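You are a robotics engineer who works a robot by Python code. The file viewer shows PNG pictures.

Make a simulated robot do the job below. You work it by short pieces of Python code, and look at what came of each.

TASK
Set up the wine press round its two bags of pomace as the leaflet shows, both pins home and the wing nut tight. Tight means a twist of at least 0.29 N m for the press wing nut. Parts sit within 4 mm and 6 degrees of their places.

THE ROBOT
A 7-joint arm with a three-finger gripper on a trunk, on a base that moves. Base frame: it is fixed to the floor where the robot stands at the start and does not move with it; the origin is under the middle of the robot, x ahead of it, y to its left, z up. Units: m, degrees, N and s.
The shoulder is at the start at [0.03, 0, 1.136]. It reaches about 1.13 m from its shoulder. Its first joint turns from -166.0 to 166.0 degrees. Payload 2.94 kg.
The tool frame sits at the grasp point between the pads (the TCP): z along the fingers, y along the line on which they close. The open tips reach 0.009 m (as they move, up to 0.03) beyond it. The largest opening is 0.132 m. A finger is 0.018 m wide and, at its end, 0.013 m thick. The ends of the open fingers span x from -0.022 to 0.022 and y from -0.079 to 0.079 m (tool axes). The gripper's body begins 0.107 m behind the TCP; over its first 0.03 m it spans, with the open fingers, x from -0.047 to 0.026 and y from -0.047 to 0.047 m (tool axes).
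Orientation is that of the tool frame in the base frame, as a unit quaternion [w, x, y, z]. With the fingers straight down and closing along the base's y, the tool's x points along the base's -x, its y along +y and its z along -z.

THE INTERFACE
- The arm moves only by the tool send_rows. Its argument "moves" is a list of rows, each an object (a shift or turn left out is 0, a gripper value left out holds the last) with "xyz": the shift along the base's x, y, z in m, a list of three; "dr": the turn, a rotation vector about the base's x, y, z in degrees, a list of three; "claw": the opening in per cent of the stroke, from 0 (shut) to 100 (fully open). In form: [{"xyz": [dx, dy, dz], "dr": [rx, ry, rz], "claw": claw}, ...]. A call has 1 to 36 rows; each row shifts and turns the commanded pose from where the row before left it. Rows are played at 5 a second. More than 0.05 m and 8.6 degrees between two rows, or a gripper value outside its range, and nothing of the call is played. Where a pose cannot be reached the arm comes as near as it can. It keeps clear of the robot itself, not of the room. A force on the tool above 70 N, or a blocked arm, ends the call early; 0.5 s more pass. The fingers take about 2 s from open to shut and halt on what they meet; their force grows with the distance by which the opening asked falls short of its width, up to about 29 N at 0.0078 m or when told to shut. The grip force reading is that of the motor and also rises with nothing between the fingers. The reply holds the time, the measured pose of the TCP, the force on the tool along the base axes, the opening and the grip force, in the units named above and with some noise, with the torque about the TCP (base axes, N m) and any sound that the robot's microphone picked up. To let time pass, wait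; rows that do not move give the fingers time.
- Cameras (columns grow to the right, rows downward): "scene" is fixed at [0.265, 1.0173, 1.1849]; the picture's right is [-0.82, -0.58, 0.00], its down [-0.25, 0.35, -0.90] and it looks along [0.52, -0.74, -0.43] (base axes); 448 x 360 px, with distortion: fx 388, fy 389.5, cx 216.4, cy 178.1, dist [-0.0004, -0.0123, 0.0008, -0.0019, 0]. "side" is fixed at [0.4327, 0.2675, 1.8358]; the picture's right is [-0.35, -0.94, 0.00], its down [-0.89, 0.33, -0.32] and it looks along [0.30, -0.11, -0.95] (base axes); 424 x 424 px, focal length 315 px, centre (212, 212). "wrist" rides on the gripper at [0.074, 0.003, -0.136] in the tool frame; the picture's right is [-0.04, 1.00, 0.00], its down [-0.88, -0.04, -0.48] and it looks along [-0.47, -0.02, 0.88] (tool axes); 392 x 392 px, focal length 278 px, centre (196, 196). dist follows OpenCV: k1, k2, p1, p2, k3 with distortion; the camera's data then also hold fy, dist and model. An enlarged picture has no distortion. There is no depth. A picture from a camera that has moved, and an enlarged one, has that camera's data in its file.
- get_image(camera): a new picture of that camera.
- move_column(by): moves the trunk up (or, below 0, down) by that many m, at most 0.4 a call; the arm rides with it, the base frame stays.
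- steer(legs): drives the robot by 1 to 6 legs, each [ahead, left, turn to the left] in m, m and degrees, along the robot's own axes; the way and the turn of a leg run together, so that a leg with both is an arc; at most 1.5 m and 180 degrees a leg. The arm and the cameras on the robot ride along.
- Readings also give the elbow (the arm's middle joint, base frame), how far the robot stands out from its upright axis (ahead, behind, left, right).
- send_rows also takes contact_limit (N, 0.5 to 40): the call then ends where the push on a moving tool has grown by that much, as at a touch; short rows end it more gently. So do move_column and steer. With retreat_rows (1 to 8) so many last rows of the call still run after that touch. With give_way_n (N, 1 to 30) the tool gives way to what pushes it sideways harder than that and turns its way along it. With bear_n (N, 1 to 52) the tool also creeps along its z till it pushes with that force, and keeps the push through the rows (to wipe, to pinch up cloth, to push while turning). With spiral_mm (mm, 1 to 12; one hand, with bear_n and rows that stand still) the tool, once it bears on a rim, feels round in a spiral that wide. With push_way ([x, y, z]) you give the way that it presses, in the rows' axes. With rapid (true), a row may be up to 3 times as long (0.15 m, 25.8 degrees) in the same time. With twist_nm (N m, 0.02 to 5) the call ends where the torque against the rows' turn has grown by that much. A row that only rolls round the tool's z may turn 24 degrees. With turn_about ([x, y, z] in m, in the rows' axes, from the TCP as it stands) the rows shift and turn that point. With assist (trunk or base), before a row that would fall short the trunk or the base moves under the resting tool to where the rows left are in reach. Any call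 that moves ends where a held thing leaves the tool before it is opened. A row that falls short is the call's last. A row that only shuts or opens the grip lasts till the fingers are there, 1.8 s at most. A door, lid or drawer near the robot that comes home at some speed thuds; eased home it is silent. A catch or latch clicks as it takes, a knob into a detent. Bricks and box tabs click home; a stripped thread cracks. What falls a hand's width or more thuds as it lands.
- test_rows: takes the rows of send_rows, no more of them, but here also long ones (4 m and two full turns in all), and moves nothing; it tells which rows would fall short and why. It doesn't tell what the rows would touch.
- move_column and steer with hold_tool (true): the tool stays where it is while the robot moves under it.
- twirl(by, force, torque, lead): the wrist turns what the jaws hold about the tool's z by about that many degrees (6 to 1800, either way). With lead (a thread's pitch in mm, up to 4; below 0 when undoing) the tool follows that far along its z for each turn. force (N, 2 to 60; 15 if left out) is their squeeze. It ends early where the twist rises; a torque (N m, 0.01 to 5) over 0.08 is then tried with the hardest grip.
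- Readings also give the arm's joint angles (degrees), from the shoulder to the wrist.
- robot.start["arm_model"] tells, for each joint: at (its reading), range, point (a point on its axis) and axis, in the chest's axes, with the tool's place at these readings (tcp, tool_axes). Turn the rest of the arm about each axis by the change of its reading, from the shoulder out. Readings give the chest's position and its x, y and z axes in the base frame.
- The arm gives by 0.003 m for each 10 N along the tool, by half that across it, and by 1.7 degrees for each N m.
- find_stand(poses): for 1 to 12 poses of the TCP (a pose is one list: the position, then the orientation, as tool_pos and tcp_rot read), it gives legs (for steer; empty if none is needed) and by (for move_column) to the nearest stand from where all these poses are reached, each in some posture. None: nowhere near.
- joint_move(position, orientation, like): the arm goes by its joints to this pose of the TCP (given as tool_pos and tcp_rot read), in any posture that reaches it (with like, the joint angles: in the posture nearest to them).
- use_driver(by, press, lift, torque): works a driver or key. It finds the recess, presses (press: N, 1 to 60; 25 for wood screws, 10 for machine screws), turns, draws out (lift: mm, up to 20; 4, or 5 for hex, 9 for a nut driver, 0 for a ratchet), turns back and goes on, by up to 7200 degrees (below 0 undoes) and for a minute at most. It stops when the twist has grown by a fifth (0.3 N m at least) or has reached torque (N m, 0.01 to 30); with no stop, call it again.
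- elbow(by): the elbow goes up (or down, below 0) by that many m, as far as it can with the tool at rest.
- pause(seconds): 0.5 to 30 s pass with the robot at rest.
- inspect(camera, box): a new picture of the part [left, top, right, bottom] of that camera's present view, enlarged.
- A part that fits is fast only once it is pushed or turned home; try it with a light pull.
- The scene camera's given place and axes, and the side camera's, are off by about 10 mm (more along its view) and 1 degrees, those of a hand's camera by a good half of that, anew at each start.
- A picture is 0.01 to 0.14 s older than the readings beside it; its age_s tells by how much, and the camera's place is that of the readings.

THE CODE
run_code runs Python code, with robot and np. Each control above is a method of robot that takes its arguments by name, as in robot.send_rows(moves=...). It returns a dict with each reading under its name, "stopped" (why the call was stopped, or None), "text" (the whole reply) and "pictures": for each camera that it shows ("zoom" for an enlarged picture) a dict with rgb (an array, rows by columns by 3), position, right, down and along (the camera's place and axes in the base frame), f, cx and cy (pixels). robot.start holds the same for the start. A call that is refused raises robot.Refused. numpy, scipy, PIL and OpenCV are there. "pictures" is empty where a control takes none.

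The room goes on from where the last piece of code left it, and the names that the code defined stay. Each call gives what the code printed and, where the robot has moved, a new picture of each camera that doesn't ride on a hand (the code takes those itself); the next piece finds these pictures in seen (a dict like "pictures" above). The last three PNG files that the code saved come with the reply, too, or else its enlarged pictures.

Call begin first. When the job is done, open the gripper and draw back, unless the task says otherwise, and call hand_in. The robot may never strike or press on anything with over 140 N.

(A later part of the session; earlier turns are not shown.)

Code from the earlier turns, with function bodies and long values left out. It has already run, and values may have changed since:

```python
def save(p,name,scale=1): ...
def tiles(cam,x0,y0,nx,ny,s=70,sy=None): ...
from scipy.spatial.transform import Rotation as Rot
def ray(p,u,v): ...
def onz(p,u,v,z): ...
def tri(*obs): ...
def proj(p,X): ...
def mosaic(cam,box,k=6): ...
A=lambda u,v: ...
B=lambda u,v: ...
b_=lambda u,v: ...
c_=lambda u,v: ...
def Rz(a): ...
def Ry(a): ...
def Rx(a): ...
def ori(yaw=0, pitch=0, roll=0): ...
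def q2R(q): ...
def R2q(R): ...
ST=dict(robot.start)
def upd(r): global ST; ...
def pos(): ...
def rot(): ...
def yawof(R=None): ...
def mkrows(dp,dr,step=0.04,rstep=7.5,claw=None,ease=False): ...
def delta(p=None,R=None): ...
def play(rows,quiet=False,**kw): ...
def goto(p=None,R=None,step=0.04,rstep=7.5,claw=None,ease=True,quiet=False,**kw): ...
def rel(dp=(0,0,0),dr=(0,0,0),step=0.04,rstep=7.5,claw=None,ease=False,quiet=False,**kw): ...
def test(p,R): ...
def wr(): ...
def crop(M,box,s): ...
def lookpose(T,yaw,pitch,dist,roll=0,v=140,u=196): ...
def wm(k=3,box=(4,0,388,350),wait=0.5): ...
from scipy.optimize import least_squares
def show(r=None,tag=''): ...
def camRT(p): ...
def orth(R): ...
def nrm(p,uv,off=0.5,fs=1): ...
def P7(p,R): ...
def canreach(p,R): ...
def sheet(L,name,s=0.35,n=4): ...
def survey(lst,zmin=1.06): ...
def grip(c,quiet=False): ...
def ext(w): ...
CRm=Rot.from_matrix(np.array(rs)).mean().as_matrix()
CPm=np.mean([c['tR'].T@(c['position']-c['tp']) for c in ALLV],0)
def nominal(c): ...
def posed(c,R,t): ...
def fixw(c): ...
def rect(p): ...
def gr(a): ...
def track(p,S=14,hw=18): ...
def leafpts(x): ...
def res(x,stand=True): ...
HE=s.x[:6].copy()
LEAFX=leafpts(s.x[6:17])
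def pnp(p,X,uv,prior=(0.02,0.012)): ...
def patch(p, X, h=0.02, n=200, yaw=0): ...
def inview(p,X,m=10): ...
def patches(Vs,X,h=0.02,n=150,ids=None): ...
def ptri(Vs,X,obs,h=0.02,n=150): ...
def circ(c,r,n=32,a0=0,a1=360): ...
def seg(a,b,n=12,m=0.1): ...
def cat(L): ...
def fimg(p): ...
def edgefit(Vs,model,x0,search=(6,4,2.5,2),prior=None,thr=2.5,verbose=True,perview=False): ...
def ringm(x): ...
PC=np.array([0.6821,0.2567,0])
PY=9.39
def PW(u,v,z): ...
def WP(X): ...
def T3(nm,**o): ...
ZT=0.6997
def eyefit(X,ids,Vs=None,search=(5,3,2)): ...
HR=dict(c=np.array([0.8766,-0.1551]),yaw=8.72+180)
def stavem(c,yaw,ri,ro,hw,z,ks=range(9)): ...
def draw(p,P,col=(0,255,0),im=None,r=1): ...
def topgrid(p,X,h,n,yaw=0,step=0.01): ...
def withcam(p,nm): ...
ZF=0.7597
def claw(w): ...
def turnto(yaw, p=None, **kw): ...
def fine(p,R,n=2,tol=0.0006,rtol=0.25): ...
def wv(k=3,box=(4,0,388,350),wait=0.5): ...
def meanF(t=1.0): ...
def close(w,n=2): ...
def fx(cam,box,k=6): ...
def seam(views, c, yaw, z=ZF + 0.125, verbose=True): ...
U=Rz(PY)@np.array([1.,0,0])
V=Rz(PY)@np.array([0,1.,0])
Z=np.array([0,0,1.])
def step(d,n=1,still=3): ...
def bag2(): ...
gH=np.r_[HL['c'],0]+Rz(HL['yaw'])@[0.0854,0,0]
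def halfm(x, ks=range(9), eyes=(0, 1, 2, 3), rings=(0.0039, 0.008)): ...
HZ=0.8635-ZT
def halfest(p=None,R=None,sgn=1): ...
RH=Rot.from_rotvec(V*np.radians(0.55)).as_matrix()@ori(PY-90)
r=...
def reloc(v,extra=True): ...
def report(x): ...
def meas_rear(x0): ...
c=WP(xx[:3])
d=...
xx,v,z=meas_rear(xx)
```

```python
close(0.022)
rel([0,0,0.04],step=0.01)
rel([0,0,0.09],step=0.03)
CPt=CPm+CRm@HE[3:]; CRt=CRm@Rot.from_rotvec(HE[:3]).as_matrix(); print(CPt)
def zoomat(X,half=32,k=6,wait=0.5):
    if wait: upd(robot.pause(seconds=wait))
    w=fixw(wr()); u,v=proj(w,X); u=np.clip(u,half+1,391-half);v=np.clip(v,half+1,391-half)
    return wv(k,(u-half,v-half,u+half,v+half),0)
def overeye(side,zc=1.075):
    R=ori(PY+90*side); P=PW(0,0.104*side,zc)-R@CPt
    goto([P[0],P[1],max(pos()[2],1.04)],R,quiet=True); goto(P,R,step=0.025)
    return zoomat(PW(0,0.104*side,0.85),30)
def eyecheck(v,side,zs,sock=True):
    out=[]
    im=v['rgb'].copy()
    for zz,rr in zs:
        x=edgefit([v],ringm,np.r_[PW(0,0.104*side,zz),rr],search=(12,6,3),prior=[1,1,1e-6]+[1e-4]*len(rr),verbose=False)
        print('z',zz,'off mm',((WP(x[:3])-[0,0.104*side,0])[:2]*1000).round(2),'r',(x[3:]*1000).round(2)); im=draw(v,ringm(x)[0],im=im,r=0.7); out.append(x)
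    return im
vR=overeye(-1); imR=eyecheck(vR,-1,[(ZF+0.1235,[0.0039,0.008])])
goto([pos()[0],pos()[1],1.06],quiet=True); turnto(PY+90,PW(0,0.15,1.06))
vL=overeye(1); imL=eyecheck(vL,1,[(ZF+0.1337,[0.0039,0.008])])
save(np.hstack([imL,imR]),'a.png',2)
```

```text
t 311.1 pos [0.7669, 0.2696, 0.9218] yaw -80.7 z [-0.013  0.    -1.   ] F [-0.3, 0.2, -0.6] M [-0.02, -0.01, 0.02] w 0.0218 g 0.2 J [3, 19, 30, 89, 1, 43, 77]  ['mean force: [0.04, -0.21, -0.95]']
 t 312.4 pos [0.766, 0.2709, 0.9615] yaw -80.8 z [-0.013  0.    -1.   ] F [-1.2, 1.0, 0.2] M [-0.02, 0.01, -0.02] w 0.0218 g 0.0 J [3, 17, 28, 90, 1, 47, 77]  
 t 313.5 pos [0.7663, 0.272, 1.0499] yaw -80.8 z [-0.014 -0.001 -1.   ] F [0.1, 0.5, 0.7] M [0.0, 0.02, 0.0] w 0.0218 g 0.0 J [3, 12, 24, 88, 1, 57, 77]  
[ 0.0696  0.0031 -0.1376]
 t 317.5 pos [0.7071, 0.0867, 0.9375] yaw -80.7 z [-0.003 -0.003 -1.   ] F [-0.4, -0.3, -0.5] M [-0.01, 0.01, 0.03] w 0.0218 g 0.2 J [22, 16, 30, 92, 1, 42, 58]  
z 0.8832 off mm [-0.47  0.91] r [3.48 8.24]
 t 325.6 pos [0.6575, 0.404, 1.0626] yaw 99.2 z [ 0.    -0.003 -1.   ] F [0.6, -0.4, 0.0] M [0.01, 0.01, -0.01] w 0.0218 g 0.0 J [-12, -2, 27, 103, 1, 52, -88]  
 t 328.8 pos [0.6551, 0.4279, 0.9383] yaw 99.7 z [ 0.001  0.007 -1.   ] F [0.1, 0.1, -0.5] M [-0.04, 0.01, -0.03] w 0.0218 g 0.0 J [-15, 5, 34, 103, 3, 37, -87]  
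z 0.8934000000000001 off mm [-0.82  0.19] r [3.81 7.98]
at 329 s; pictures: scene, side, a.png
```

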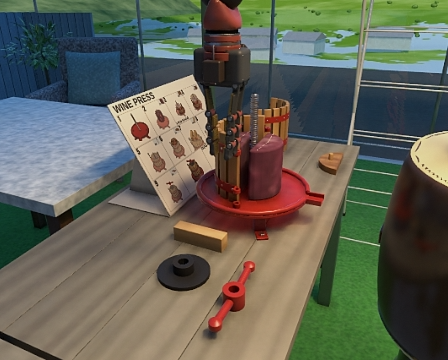

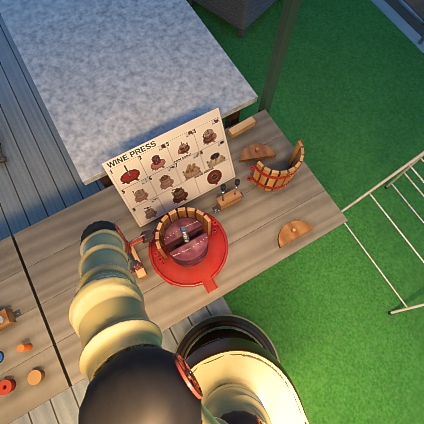

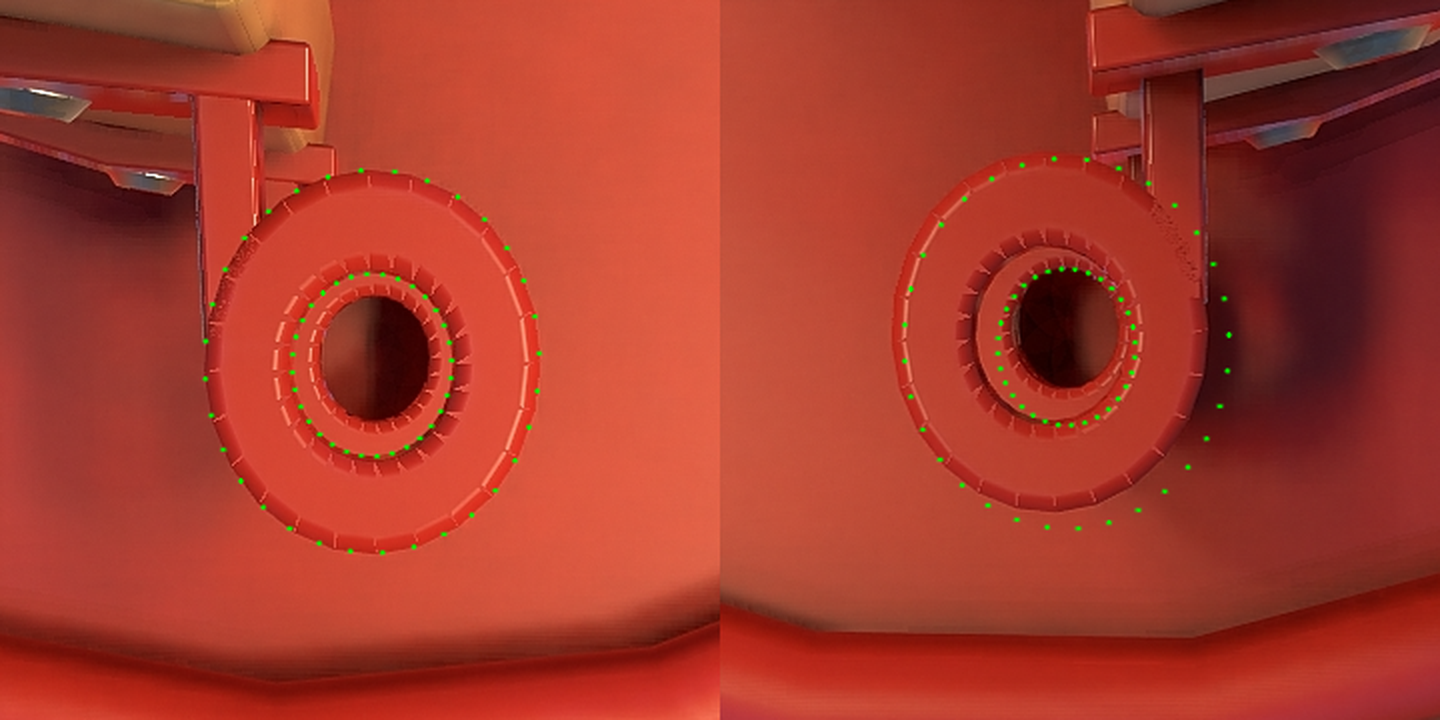

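```python
goto([pos()[0],pos()[1],1.07],quiet=True)
RH=ori(HR['yaw']-90); HR['c']=np.array([0.8765,-0.1548]); gH=np.r_[HR['c'],0]+Rz(HR['yaw'])@[0.0854,0,0]
goto([gH[0],gH[1],1.07],RH,claw=claw(0.036))
z=fx('scene',[195,105,275,215],6); s1=fx('side',[140,195,230,275],6)
xr=edgefit([s1,z],lambda x,k:halfm(x,ks=range(9),eyes=(0,2),rings=(0.008,)) if k==0 else halfm(x,ks=range(9),eyes=(0,1,2)),np.r_[PC[:2],ZF,PY/100,0,0],search=(6,4,2),prior=[.003,.003,.001,.01,1e-5,1e-5],perview=True); report(xr)
save(draw(s1,halfm(xr)[0],r=0.6),'b.png',2)
goto([gH[0],gH[1],0.91],RH,step=0.025)
xR=np.r_[HR['c'],ZT,HR['yaw']/100,0,0]
v=wv(2,(0,0,388,388)); save(draw(v,halfm(xR)[0],r=1),'a.png',1.2)
```

```text
t 335.8 pos [0.7917, -0.1681, 1.0684] yaw 98.8 z [-0.001 -0.002 -1.   ] F [0.5, -0.5, -0.4] M [0.03, 0.01, 0.01] w 0.0357 g 0.0 J [38, 41, 12, 54, 0, 74, -137]  
fit [0.6815 0.2565 0.7601 0.093  0.     0.    ] n 447 med px 0.26
c [-0.0006 -0.0001  0.7601] yaw -0.09 tilt [0. 0.] eyes (u,v-v0) mm [(-0.5, -0.1), (-0.5, -0.1), (-0.8, -0.1), (-0.8, -0.1)]
 t 338.3 pos [0.7936, -0.1688, 0.911] yaw 98.8 z [ 0.    -0.003 -1.   ] F [0.1, 0.9, 0.0] M [0.03, -0.02, 0.01] w 0.0357 g 0.2 J [38, 47, 18, 56, 0, 59, -137]
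at 339 s; pictures: scene, side, b.png, a.png
```

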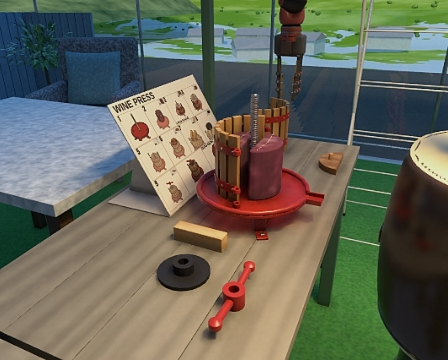

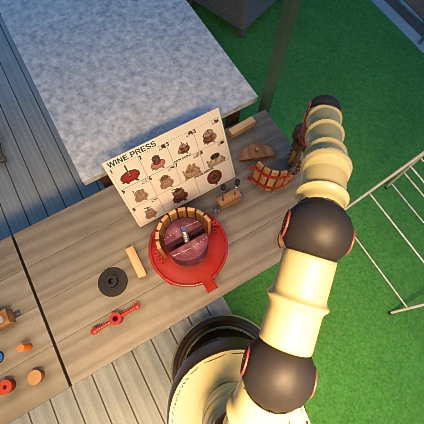

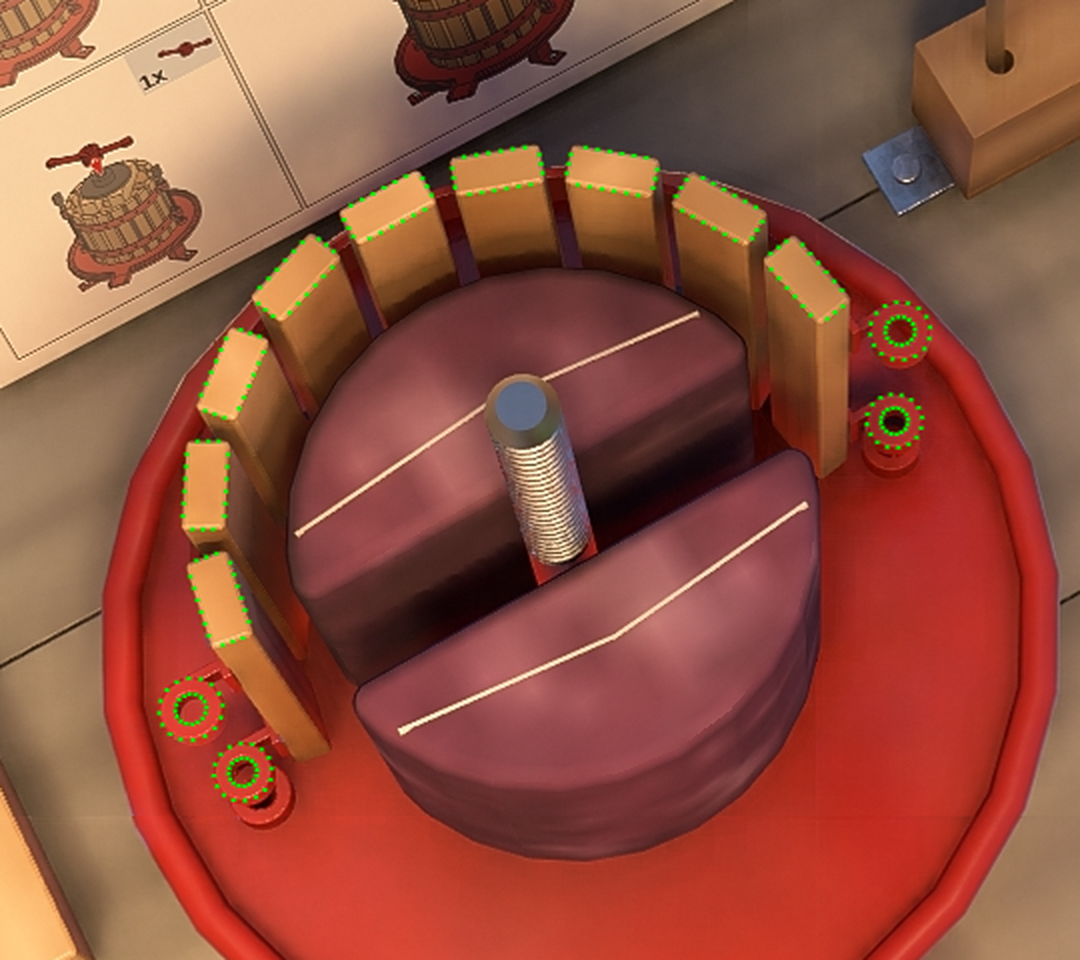

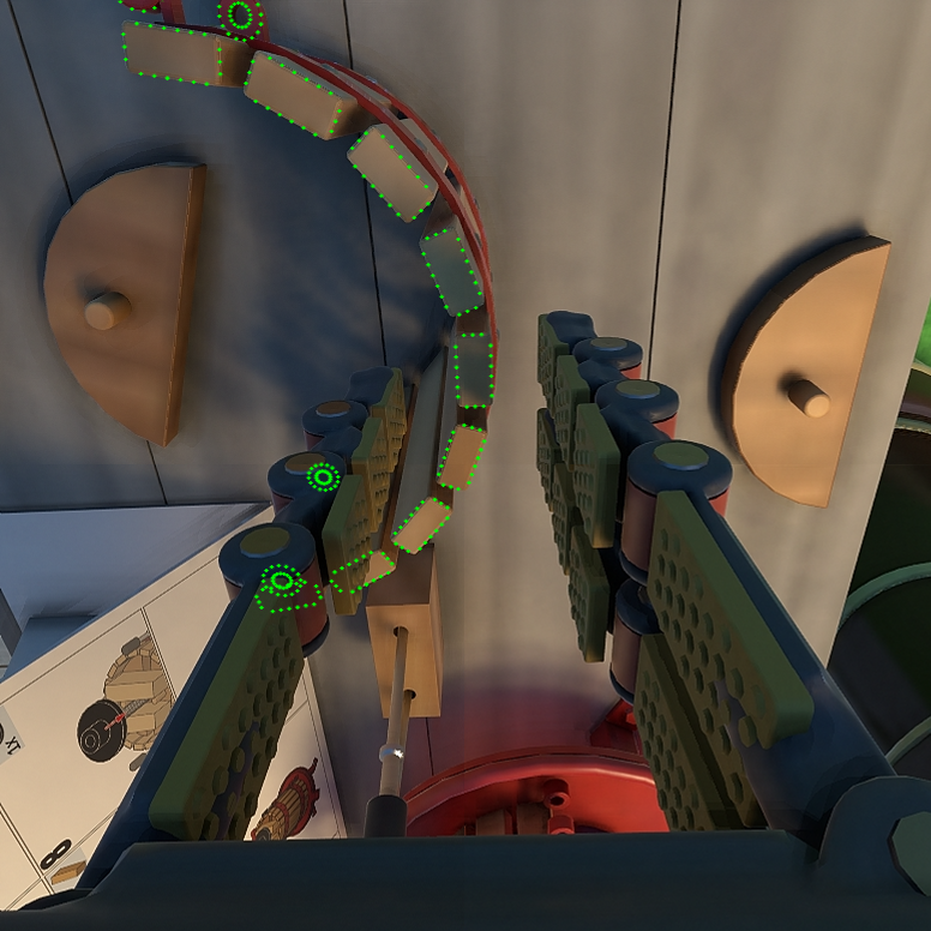

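```python
r=rel(np.array([gH[0],gH[1],0.8640])-pos()+np.array([0.0005,0,0]),step=0.015,contact_limit=4)
close(0.016); close(0.0); print(meanF(0.5),ST['moment'])
rel([0,0,0.02],step=0.007); print(meanF(1),ST['moment'])
goto([gH[0],gH[1],0.92+HZ],RH,step=0.03)
RH=Rot.from_rotvec(-V*np.radians(0.55)).as_matrix()@ori(PY+90)
goto(PW(-0.04-0.0854,-0.33,0.92+HZ),RH,step=0.03)
goto(PW(-0.04-0.0854,0,0.92+HZ),RH,step=0.025)
goto(PW(-0.024-0.0854,0,0.90+HZ),RH,step=0.015)
def halfest(): return np.r_[(pos()-rot()@[0,0.0854,-HZ]),(yawof()+90)/100,0,0]
xx=halfest(); xx[:2]+=(-0.0015*U)[:2]; print(WP(xx[:3]))
z=fx('scene',[225,15,330,160],5); 
xx=edgefit([z],lambda x:halfm(x,ks=(0,1,2,6,7,8),eyes=(1,3)),xx,search=(6,4,2),prior=[.003,.003,.003,.01,.01,.01]); report(xx)
save(draw(z,halfm(xx)[0],r=0.8),'a.png',1.5)
```

```text
t 341.3 pos [0.7913, -0.1673, 0.8668] yaw 98.8 z [ 0.    -0.003 -1.   ] F [0.6, -0.2, 0.0] M [-0.06, 0.01, -0.02] w 0.0357 g 0.0 J [38, 49, 20, 56, 0, 56, -137]  
 t 342.4 pos [0.7918, -0.1673, 0.8666] yaw 98.8 z [ 0.002 -0.004 -1.   ] F [-0.6, -0.2, 0.1] M [-0.01, 0.0, 0.01] w 0.0156 g 0.1 J [38, 49, 20, 56, 0, 56, -137]  ['mean force: [-0.07, -0.06, 0.01]']
 t 343.9 pos [0.791, -0.1675, 0.8666] yaw 98.8 z [ 0.003 -0.005 -1.   ] F [-1.0, 0.6, -0.2] M [0.0, 0.02, -0.03] w 0.0109 g 28.9 J [38, 49, 20, 56, 0, 55, -137]  ['mean force: [-0.84, -0.1, 0.12]']
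[-1.01 -0.44  0.01] [0.03, 0.01, -0.02]
 t 345.4 pos [0.7925, -0.1674, 0.8852] yaw 98.8 z [ 0.    -0.006 -1.   ] F [0.0, 0.2, -4.5] M [-0.06, 0.11, 0.01] w 0.0109 g 28.7 J [38, 48, 19, 56, 0, 57, -137]  
[ 0.26 -0.06 -4.01] [-0.03, 0.11, -0.01]
 t 348.7 pos [0.7928, -0.1684, 1.083] yaw 98.9 z [ 0.003  0.    -1.   ] F [0.7, 0.7, -4.1] M [-0.02, 0.11, 0.0] w 0.0109 g 29.0 J [38, 41, 12, 53, 0, 75, -137]  
 t 351.0 pos [0.6108, -0.0888, 1.0832] yaw 98.8 z [ 0.005  0.006 -1.   ] F [-0.2, -0.4, -4.5] M [-0.04, 0.14, 0.0] w 0.0109 g 29.1 J [43, 10, 24, 88, 1, 60, -142]  
 t 355.6 pos [0.5588, 0.237, 1.084] yaw 99.7 z [ 0.013 -0.    -1.   ] F [0.4, 0.1, -3.5] M [-0.02, 0.13, 0.02] w 0.0109 g 28.5 J [10, -17, 28, 116, 1, 53, -111]  
 t 356.9 pos [0.5734, 0.2391, 1.0645] yaw 99.1 z [ 0.01  -0.003 -1.   ] F [-0.5, 0.0, -5.2] M [-0.05, 0.13, 0.01] w 0.0109 g 29.0 J [10, -15, 30, 115, 1, 50, -109]  
[-0.0247 -0.0009  0.9015]
fit [ 0.6571  0.2409  0.8978  1.8683 -0.0027 -0.0199] n 104 med px 0.45
c [-0.0272 -0.0115  0.8978] yaw 177.44 tilt [-0.16 -1.14] eyes (u,v-v0) mm [(-29.2, -11.8), (-31.0, -11.5), (-20.2, -12.0), (-21.9, -11.7)]
at 357 s; pictures: scene, side, a.png
```

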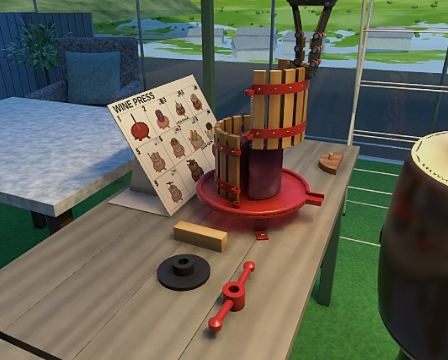

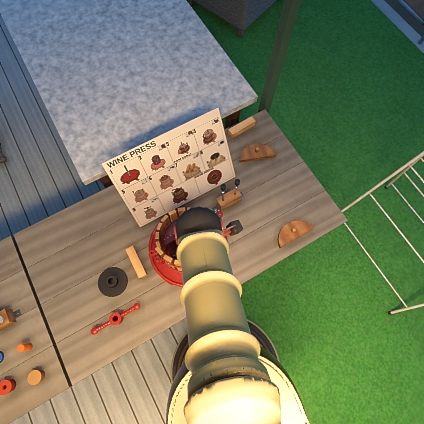

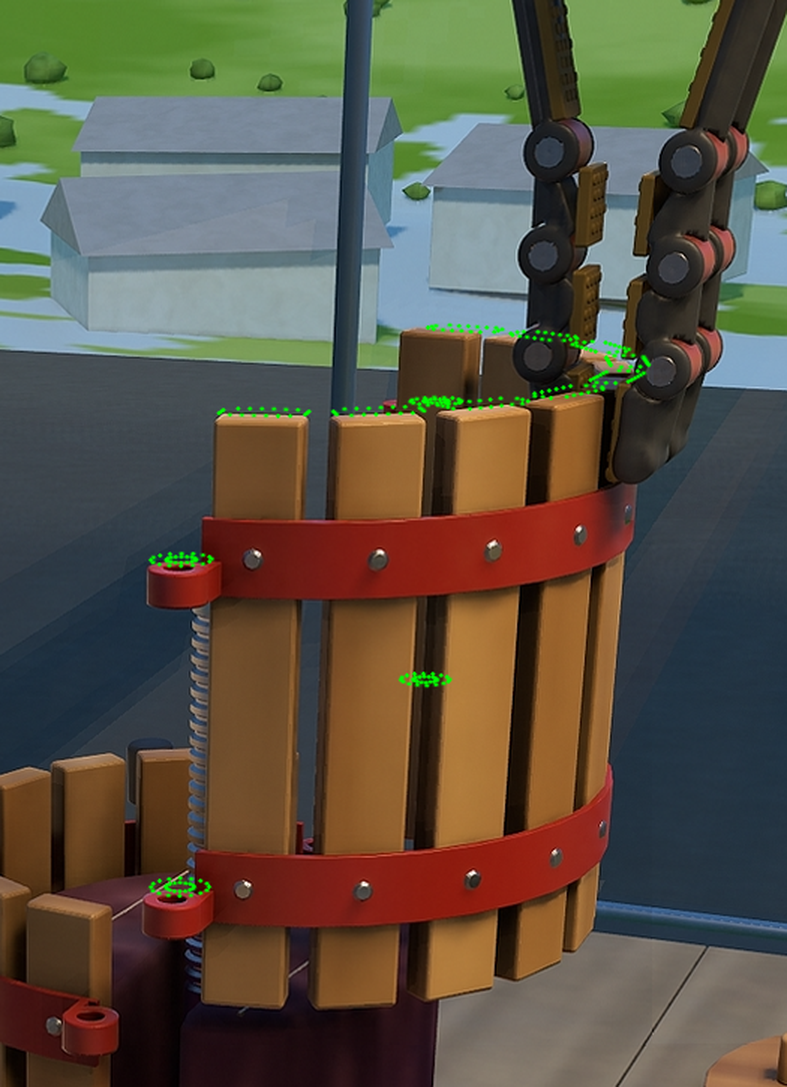

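```python
HZ=0.8666-ZT
xx=halfest(); xx[:2]+=(-0.0015*U)[:2]
def meas_front(x0,box=[225,15,330,160],search=(8,5,3,2)):
    v=reloc(wv(3)); z=fx('scene',box,5)
    xx=edgefit([v,z],lambda x,k:halfm(x,ks=(3,4,5,6,7,8),eyes=()) if k==0 else halfm(x,ks=(0,1,2,7,8),eyes=(2,3)),x0,search=search,prior=[.002,.002,.002,.005,.005,.005],perview=True); report(xx)
    return xx,v,z
xx,v,z=meas_front(xx)
save(draw(z,halfm(xx)[0],r=0.8),'a.png',1.5);save(draw(v,halfm(xx)[0],r=1),'b.png')
```

```text
no leaflet
fit [ 0.6578  0.2532  0.8985  1.8905 -0.0036 -0.003 ] n 215 med px 0.42
c [-0.0245  0.0005  0.8985] yaw 179.66 tilt [-0.2  -0.17] eyes (u,v-v0) mm [(-24.7, 0.0), (-25.0, 0.3), (-23.6, 0.0), (-23.8, 0.4)]
at 357 s; pictures: scene, side, a.png, b.png
```

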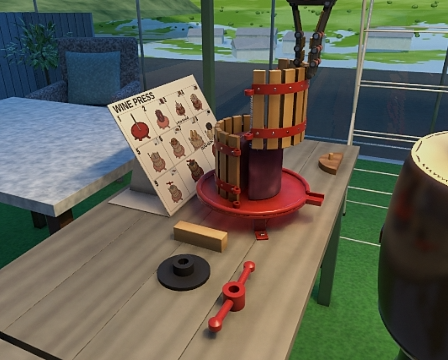

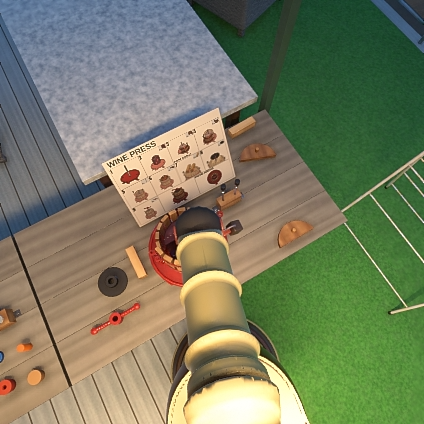

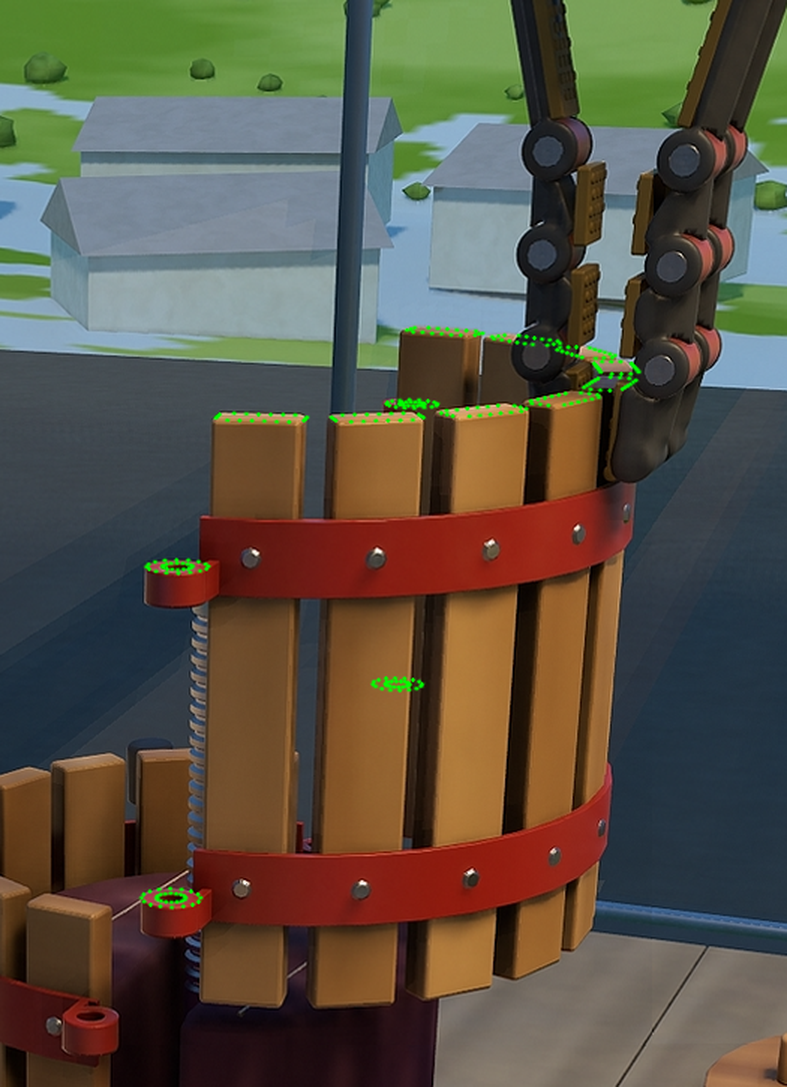

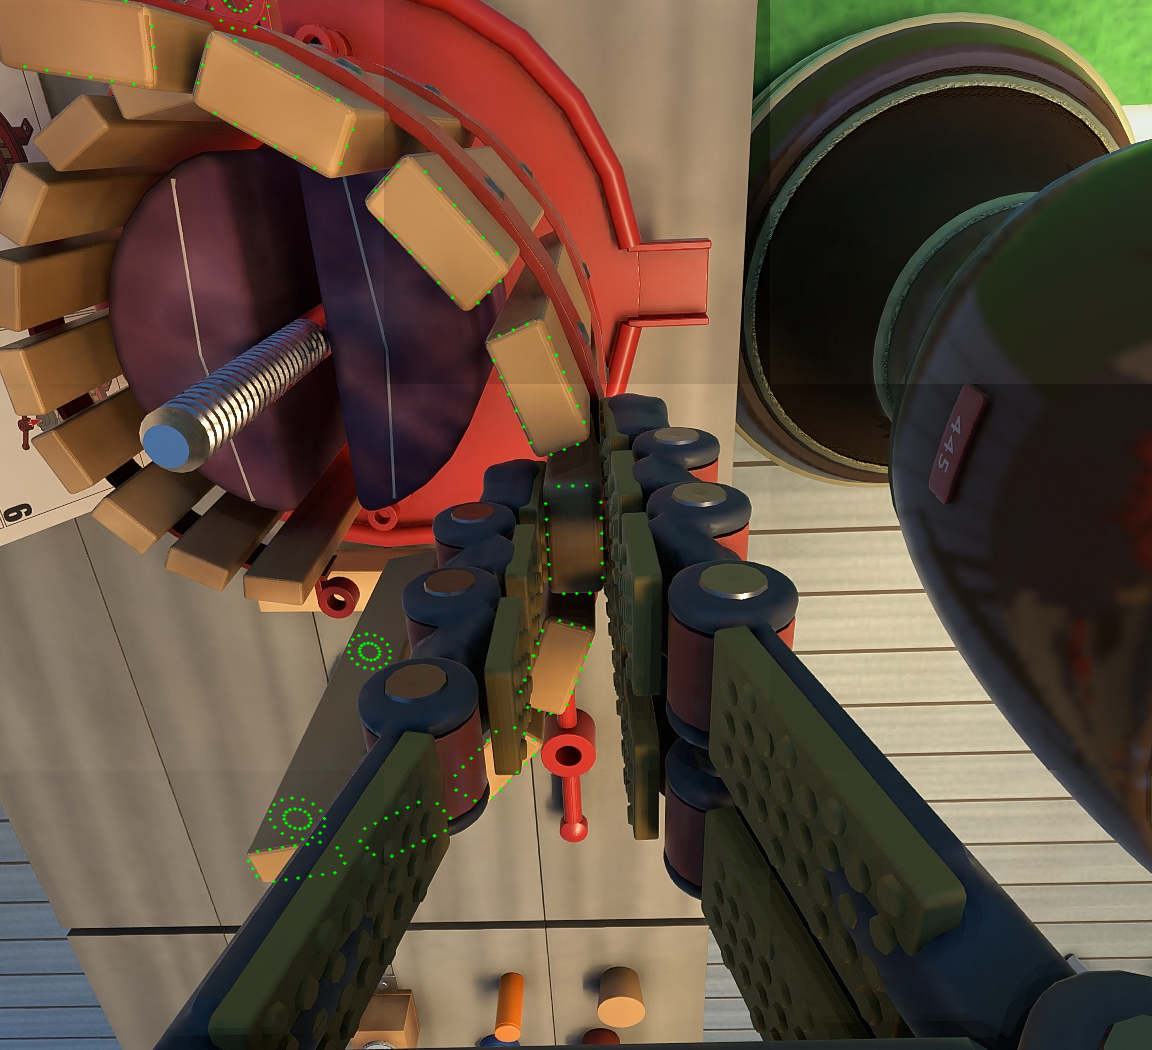

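```python
r=rel([0,0,-0.133],dr=[0.15,0.12,0.3],step=0.02,ease=True,contact_limit=4)
xx=halfest(); xx[:2]+=(-0.0015*U)[:2]
def pressm(_=None):
    return cat([stavem(xr[:2],xr[3]*100,0.0802,0.0906,0.0114,ZF+0.159,range(9))])
xx,v,z=meas_front(xx,[225,105,305,215])
save(draw(z,halfm(xx)[0],r=0.8),'a.png',1.5);save(draw(v,np.vstack([halfm(xx)[0],halfm(xr)[0]]),r=1),'b.png')
```

```text
t 363.2 pos [0.5734, 0.2382, 0.9319] yaw 99.6 z [ 0.008  0.004 -1.   ] F [-0.2, -0.2, -4.0] M [-0.02, 0.15, 0.0] w 0.0109 g 29.2 J [9, -6, 40, 115, 2, 32, -111]  
no leaflet
fit [ 0.6582  0.2538  0.765   1.8953 -0.0072 -0.0013] n 225 med px 0.49
c [-0.0241  0.001   0.765 ] yaw 180.14 tilt [-0.42 -0.08] eyes (u,v-v0) mm [(-23.6, 0.1), (-23.8, 0.7), (-24.2, 0.1), (-24.3, 0.8)]
at 364 s; pictures: scene, side, a.png, b.png
```

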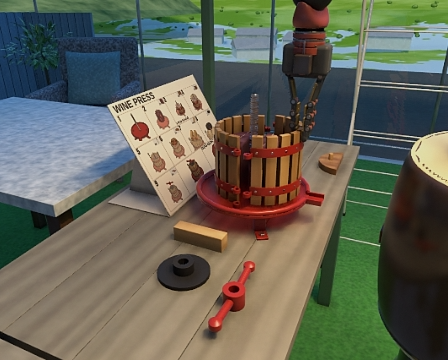

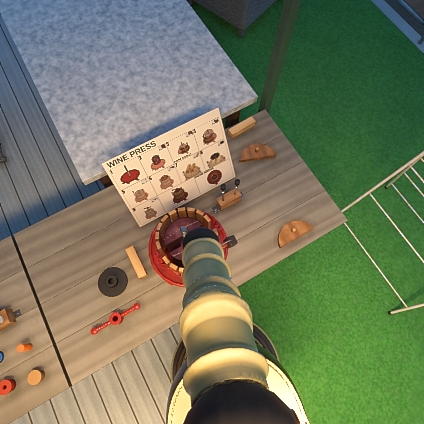

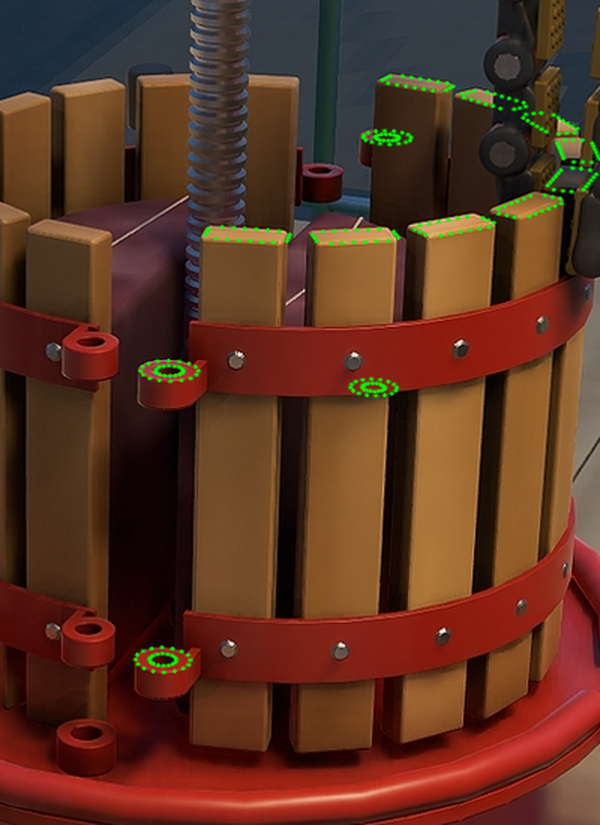

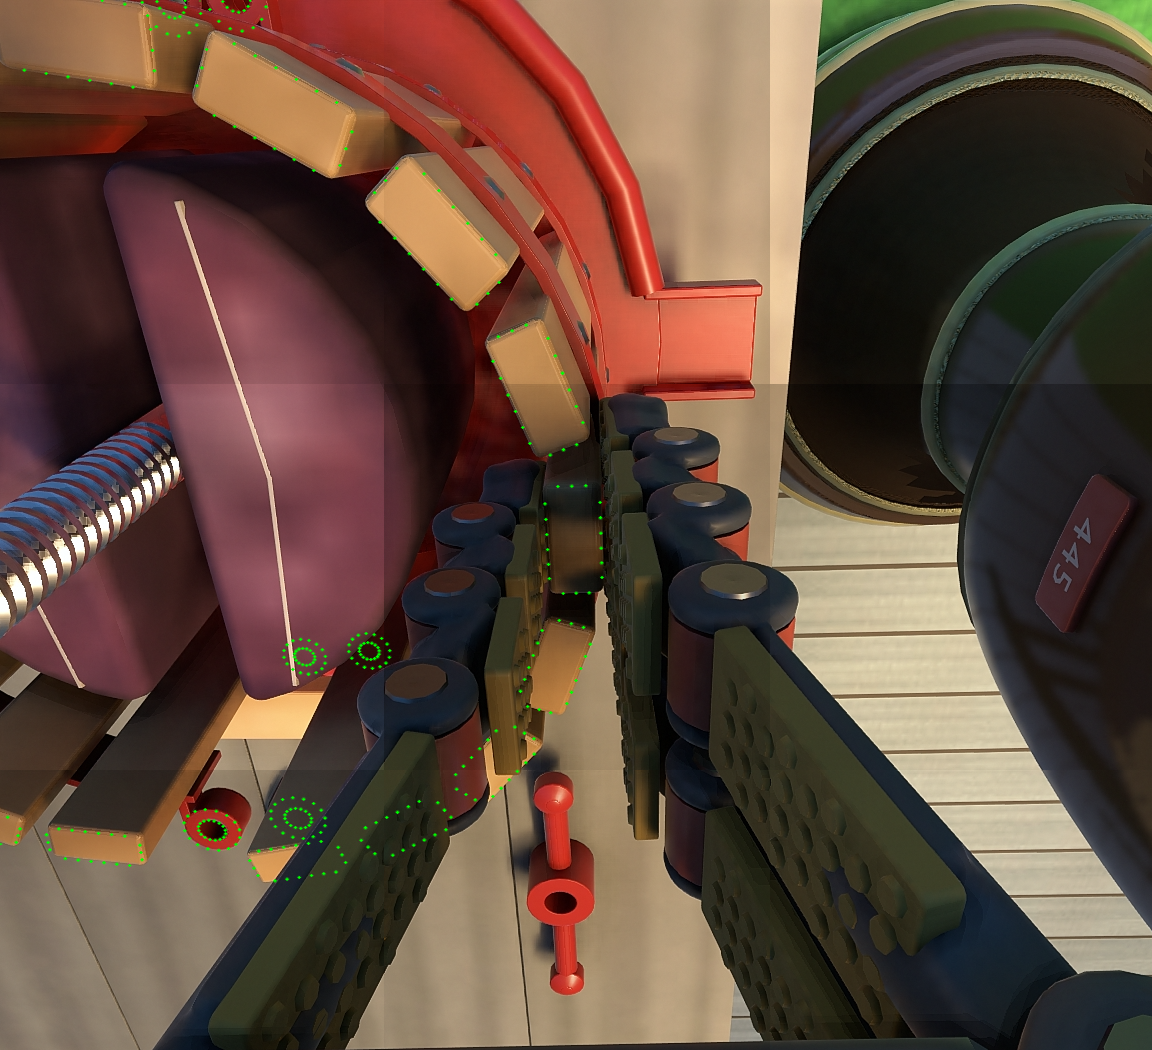

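```python
step(-0.003*Z-0.0004*V,3)
for i in range(8):
    F=step(-0.0006*Z)
    if F[2]>-2.0: break
F=step(0.006*U,6)
xx=halfest(); xx[:2]+=(-0.0015*U)[:2]; xx[2]=ZF+0.0004
xx,v,z=meas_front(xx,[225,105,305,215])
z=fx('scene',[222,110,290,205],6)
save(z,'a.png',2.5)
```

```text
[-0.1111  0.      0.9277] F(u,v,z) [-0.46  0.09 -4.13] M [-0.02  0.11  0.01]
[-0.1095  0.0003  0.9267] F(u,v,z) [ 0.19  0.12 -4.18] M [ 0.01  0.14 -0.02]
[-0.1095  0.0003  0.9267] F(u,v,z) [-0.03 -0.48 -4.16] M [ 0.01  0.12 -0.02]
[-0.1088 -0.0012  0.9266] F(u,v,z) [-0.11  0.02 -3.74] M [ 0.    0.15 -0.02]
[-0.1094  0.0009  0.926 ] F(u,v,z) [ 0.31 -0.21 -3.44] M [-0.12  0.02 -0.01]
[-0.1098  0.0005  0.9259] F(u,v,z) [-0.23  0.31 -1.83] M [-0.14  0.01  0.01]
[-0.1032  0.0005  0.9249] F(u,v,z) [-0.14  0.36 -2.27] M [0.   0.02 0.02]
no leaflet
fit [ 0.6654  0.2541  0.76    1.896  -0.0004  0.0053] n 216 med px 0.44
c [-0.0169  0.0002  0.76  ] yaw 180.21 tilt [-0.03  0.3 ] eyes (u,v-v0) mm [(-17.3, 0.1), (-16.8, 0.2), (-18.0, 0.1), (-17.5, 0.2)]
at 372 s; pictures: scene, side, a.png
```

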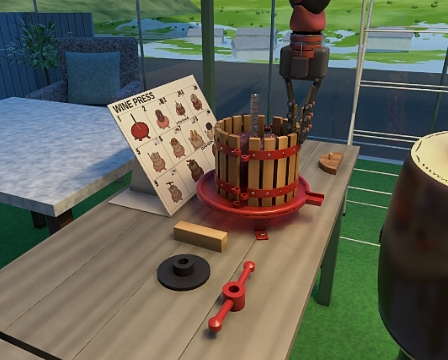

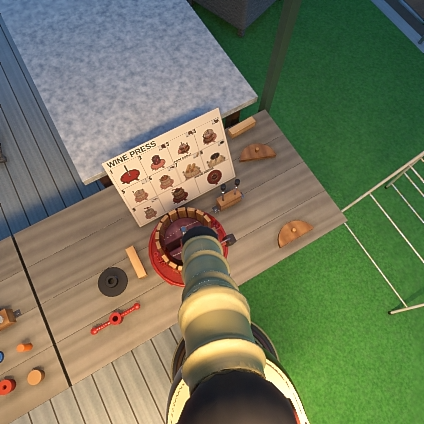

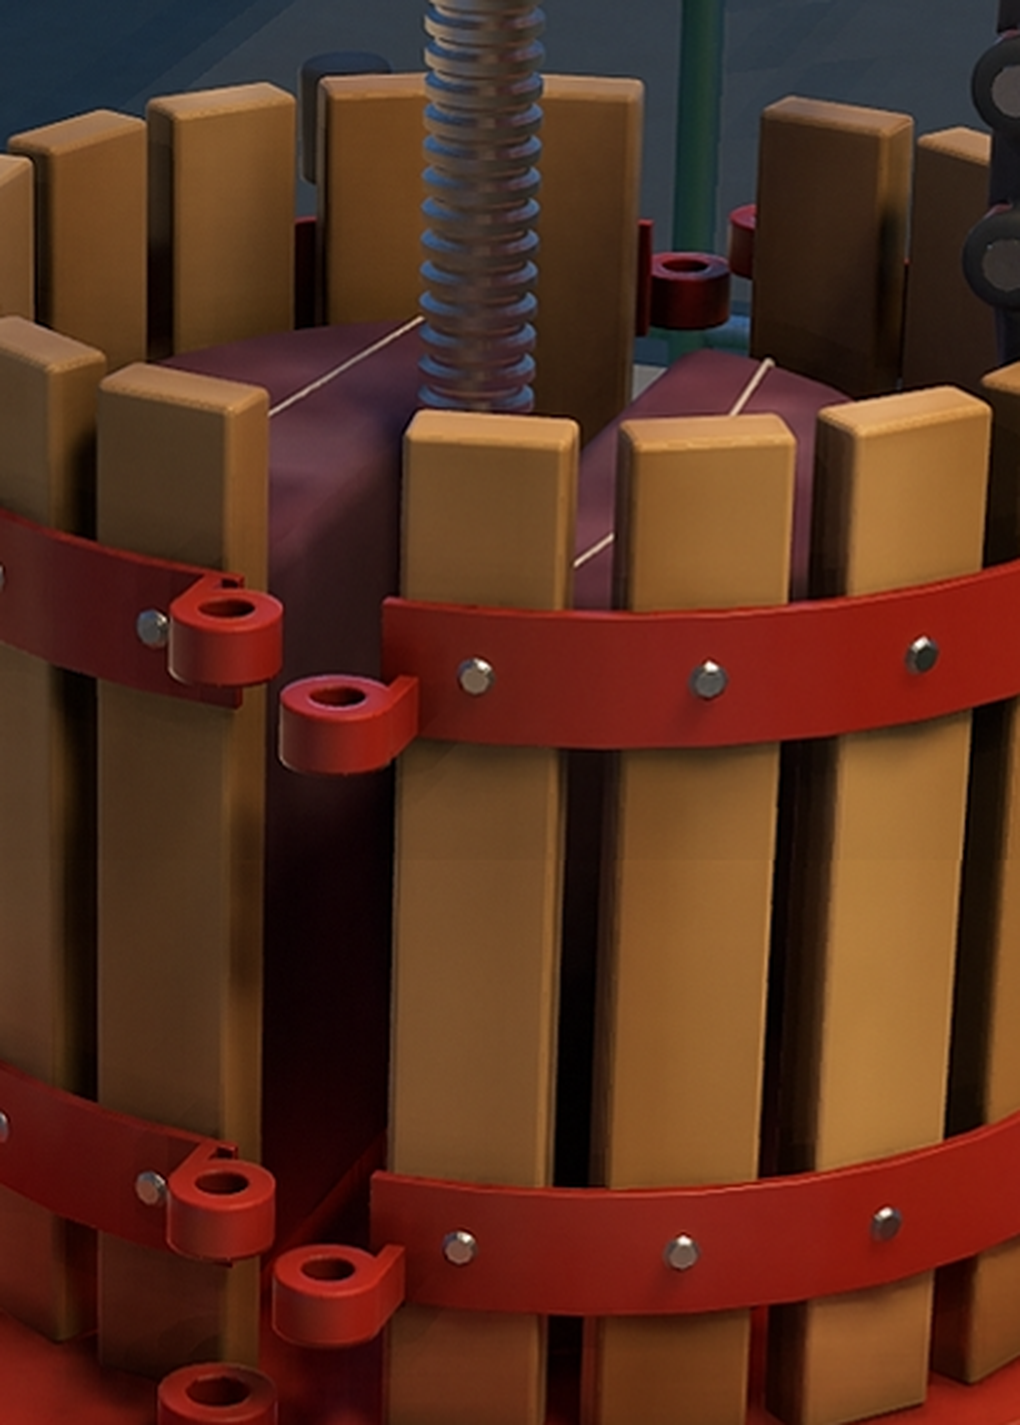

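```python
for i in range(3):
    F=step(0.004*U,4)
    if abs(F[0])>2.5: break
xx[:3]+=0.004*(i+1)*U
def meas_both(x0,box=[205,108,305,210]):
    global xr
    v=wv(3); z=fx('scene',box,6); s1=fx('side',[140,195,230,290],6)
    xr=edgefit([s1,z],lambda x,k:halfm(x,ks=(3,4,5,6,7,8),eyes=(0,),rings=(0.008,)) if k==0 else halfm(x,ks=range(9),eyes=(0,1)),xr,search=(4,2),prior=[.003,.003,.001,.01,1e-5,1e-5],perview=True,verbose=False); report(xr)
    xx=edgefit([v,z,s1],lambda x,k:halfm(x,ks=(3,4,5,6,7,8),eyes=()) if k==0 else (halfm(x,ks=(0,1,2,3,7,8),eyes=()) if k==1 else halfm(x,ks=(0,1,2),eyes=())),x0,search=(6,4,3,2),prior=[.002,.002,.0005,.005,.003,.003],perview=True,verbose=False); report(xx)
    return xx,v,z,s1
xx,v,z,s1=meas_both(xx)
save(draw(z,halfm(xx)[0],r=0.5),'a.png',2); save(draw(s1,np.vstack([halfm(xx)[0],halfm(xr)[0]]),r=0.5),'b.png',2)
```

```text
[-0.1001  0.0004  0.9253] F(u,v,z) [-0.7  -0.36 -1.83] M [0.03 0.07 0.01]
[-0.0951  0.0007  0.9263] F(u,v,z) [-0.44 -0.02 -1.97] M [0.01 0.01 0.02]
[-0.0915  0.0008  0.9256] F(u,v,z) [-0.4  -0.46 -2.3 ] M [0.05 0.   0.02]
c [-0.0007 -0.0001  0.76  ] yaw -0.09 tilt [0. 0.] eyes (u,v-v0) mm [(-0.5, -0.1), (-0.5, -0.1), (-0.8, -0.1), (-0.8, -0.1)]
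c [-0.0045  0.0011  0.76  ] yaw 180.27 tilt [0.   0.32] eyes (u,v-v0) mm [(-4.7, 1.1), (-4.2, 1.1), (-5.7, 1.1), (-5.2, 1.1)]
at 377 s; pictures: scene, side, a.png, b.png
```

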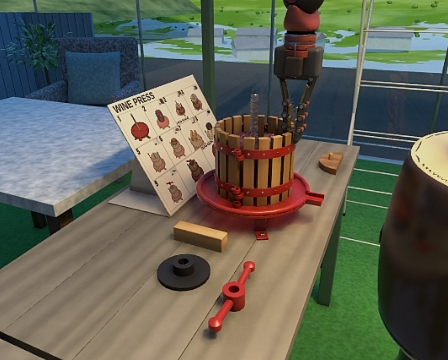

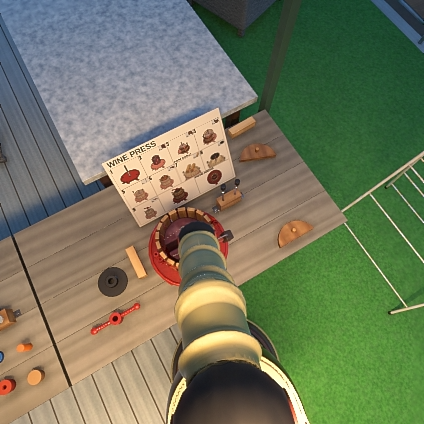

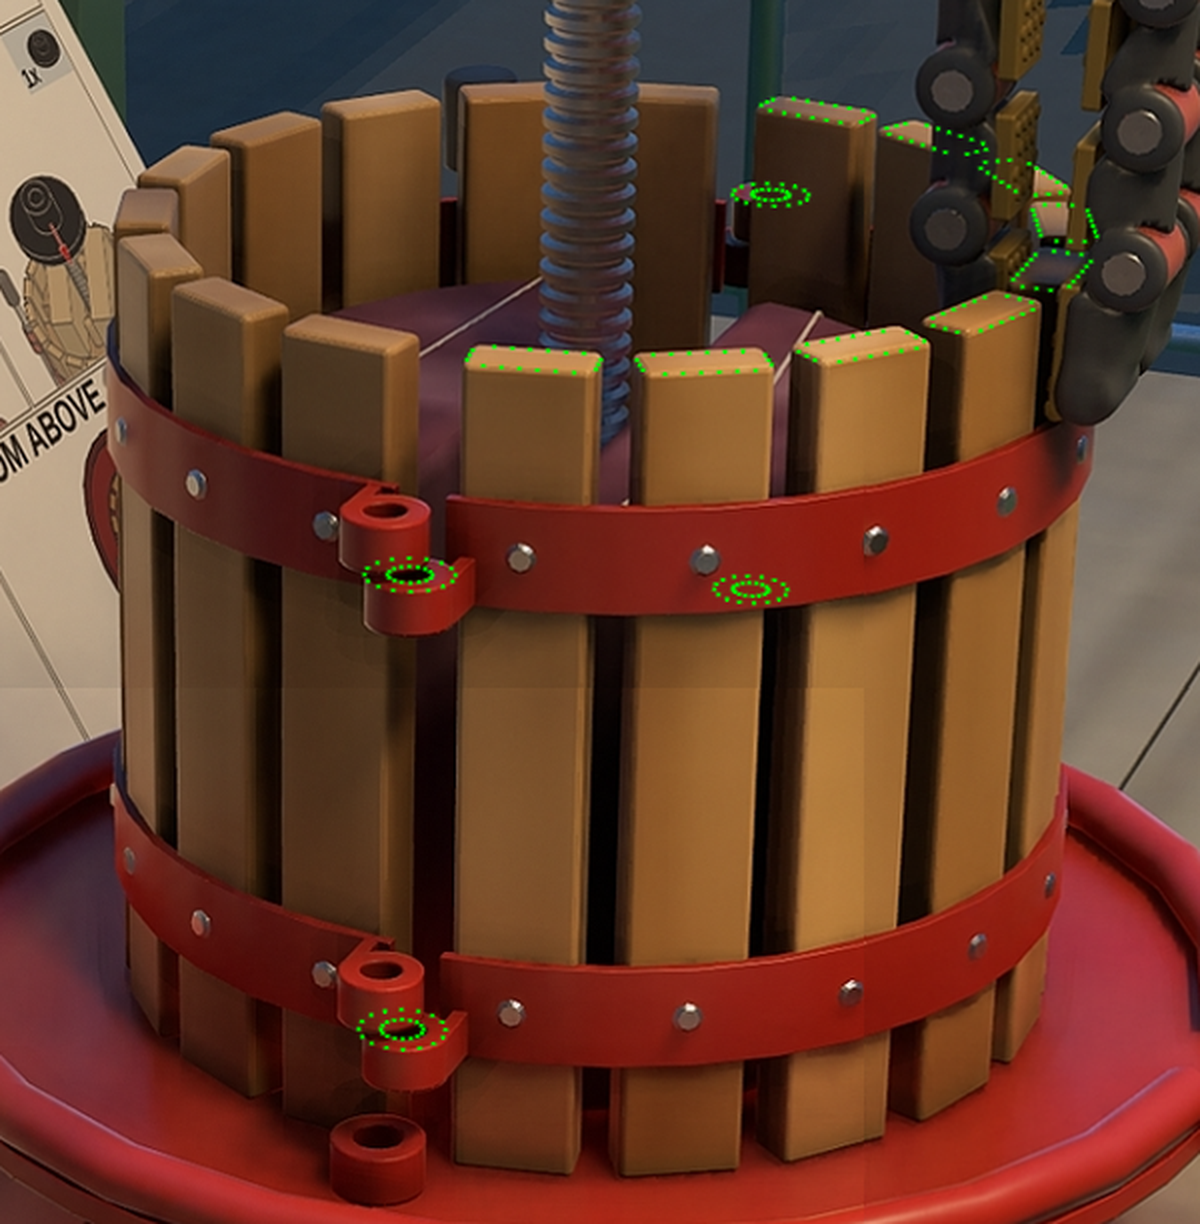

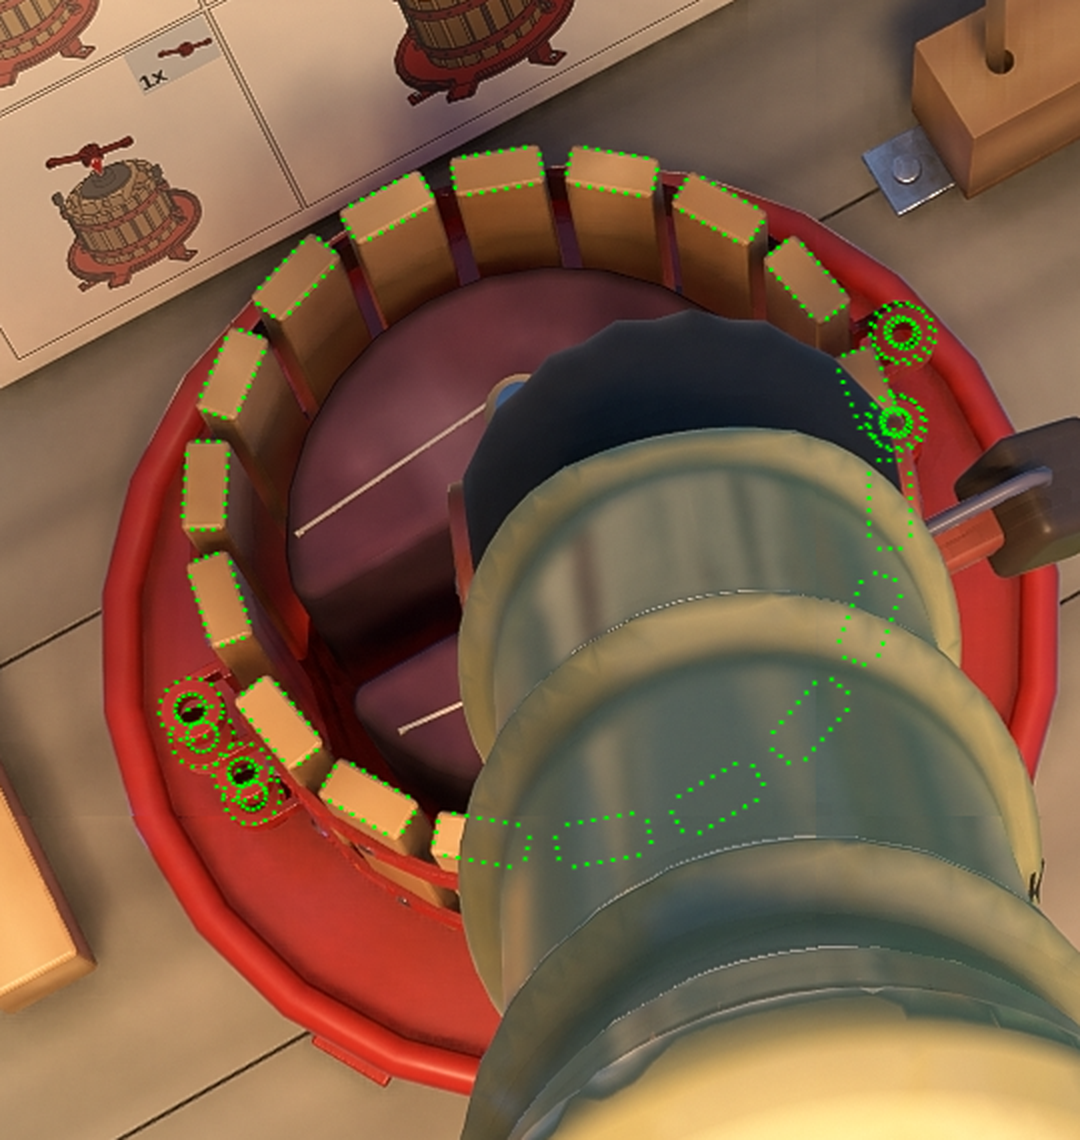

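```python
d=0.0036*U-0.0007*V
play([{'xyz':(d/5).tolist(),'dr':[0,0,-0.3/5]}]*5+[{}]*3)
xx[:3]+=0.0036*U-0.0011*V; xx[3]-=0.003
xx,v,z,s1=meas_both(xx)
save(z,'a.png',2); save(s1,'b.png',2)
```

```text
t 378.9 pos [0.5961, 0.2422, 0.9253] yaw 99.7 z [ 0.006  0.008 -1.   ] F [-1.4, 0.0, -4.1] M [-0.07, 0.14, 0.01] w 0.0109 g 29.3 J [9, -3, 40, 112, 2, 32, -110]  ['mean force: [-0.02, 0.08, -3.57]']
c [-0.0007 -0.0001  0.7601] yaw -0.07 tilt [0. 0.] eyes (u,v-v0) mm [(-0.5, -0.1), (-0.5, -0.1), (-0.8, -0.1), (-0.8, -0.1)]
c [-0.0027  0.0004  0.7602] yaw 180.31 tilt [ 0.04 -0.34] eyes (u,v-v0) mm [(-1.3, 0.5), (-1.8, 0.5), (-2.5, 0.5), (-3.0, 0.4)]
at 379 s; pictures: scene, side, a.png, b.png
```

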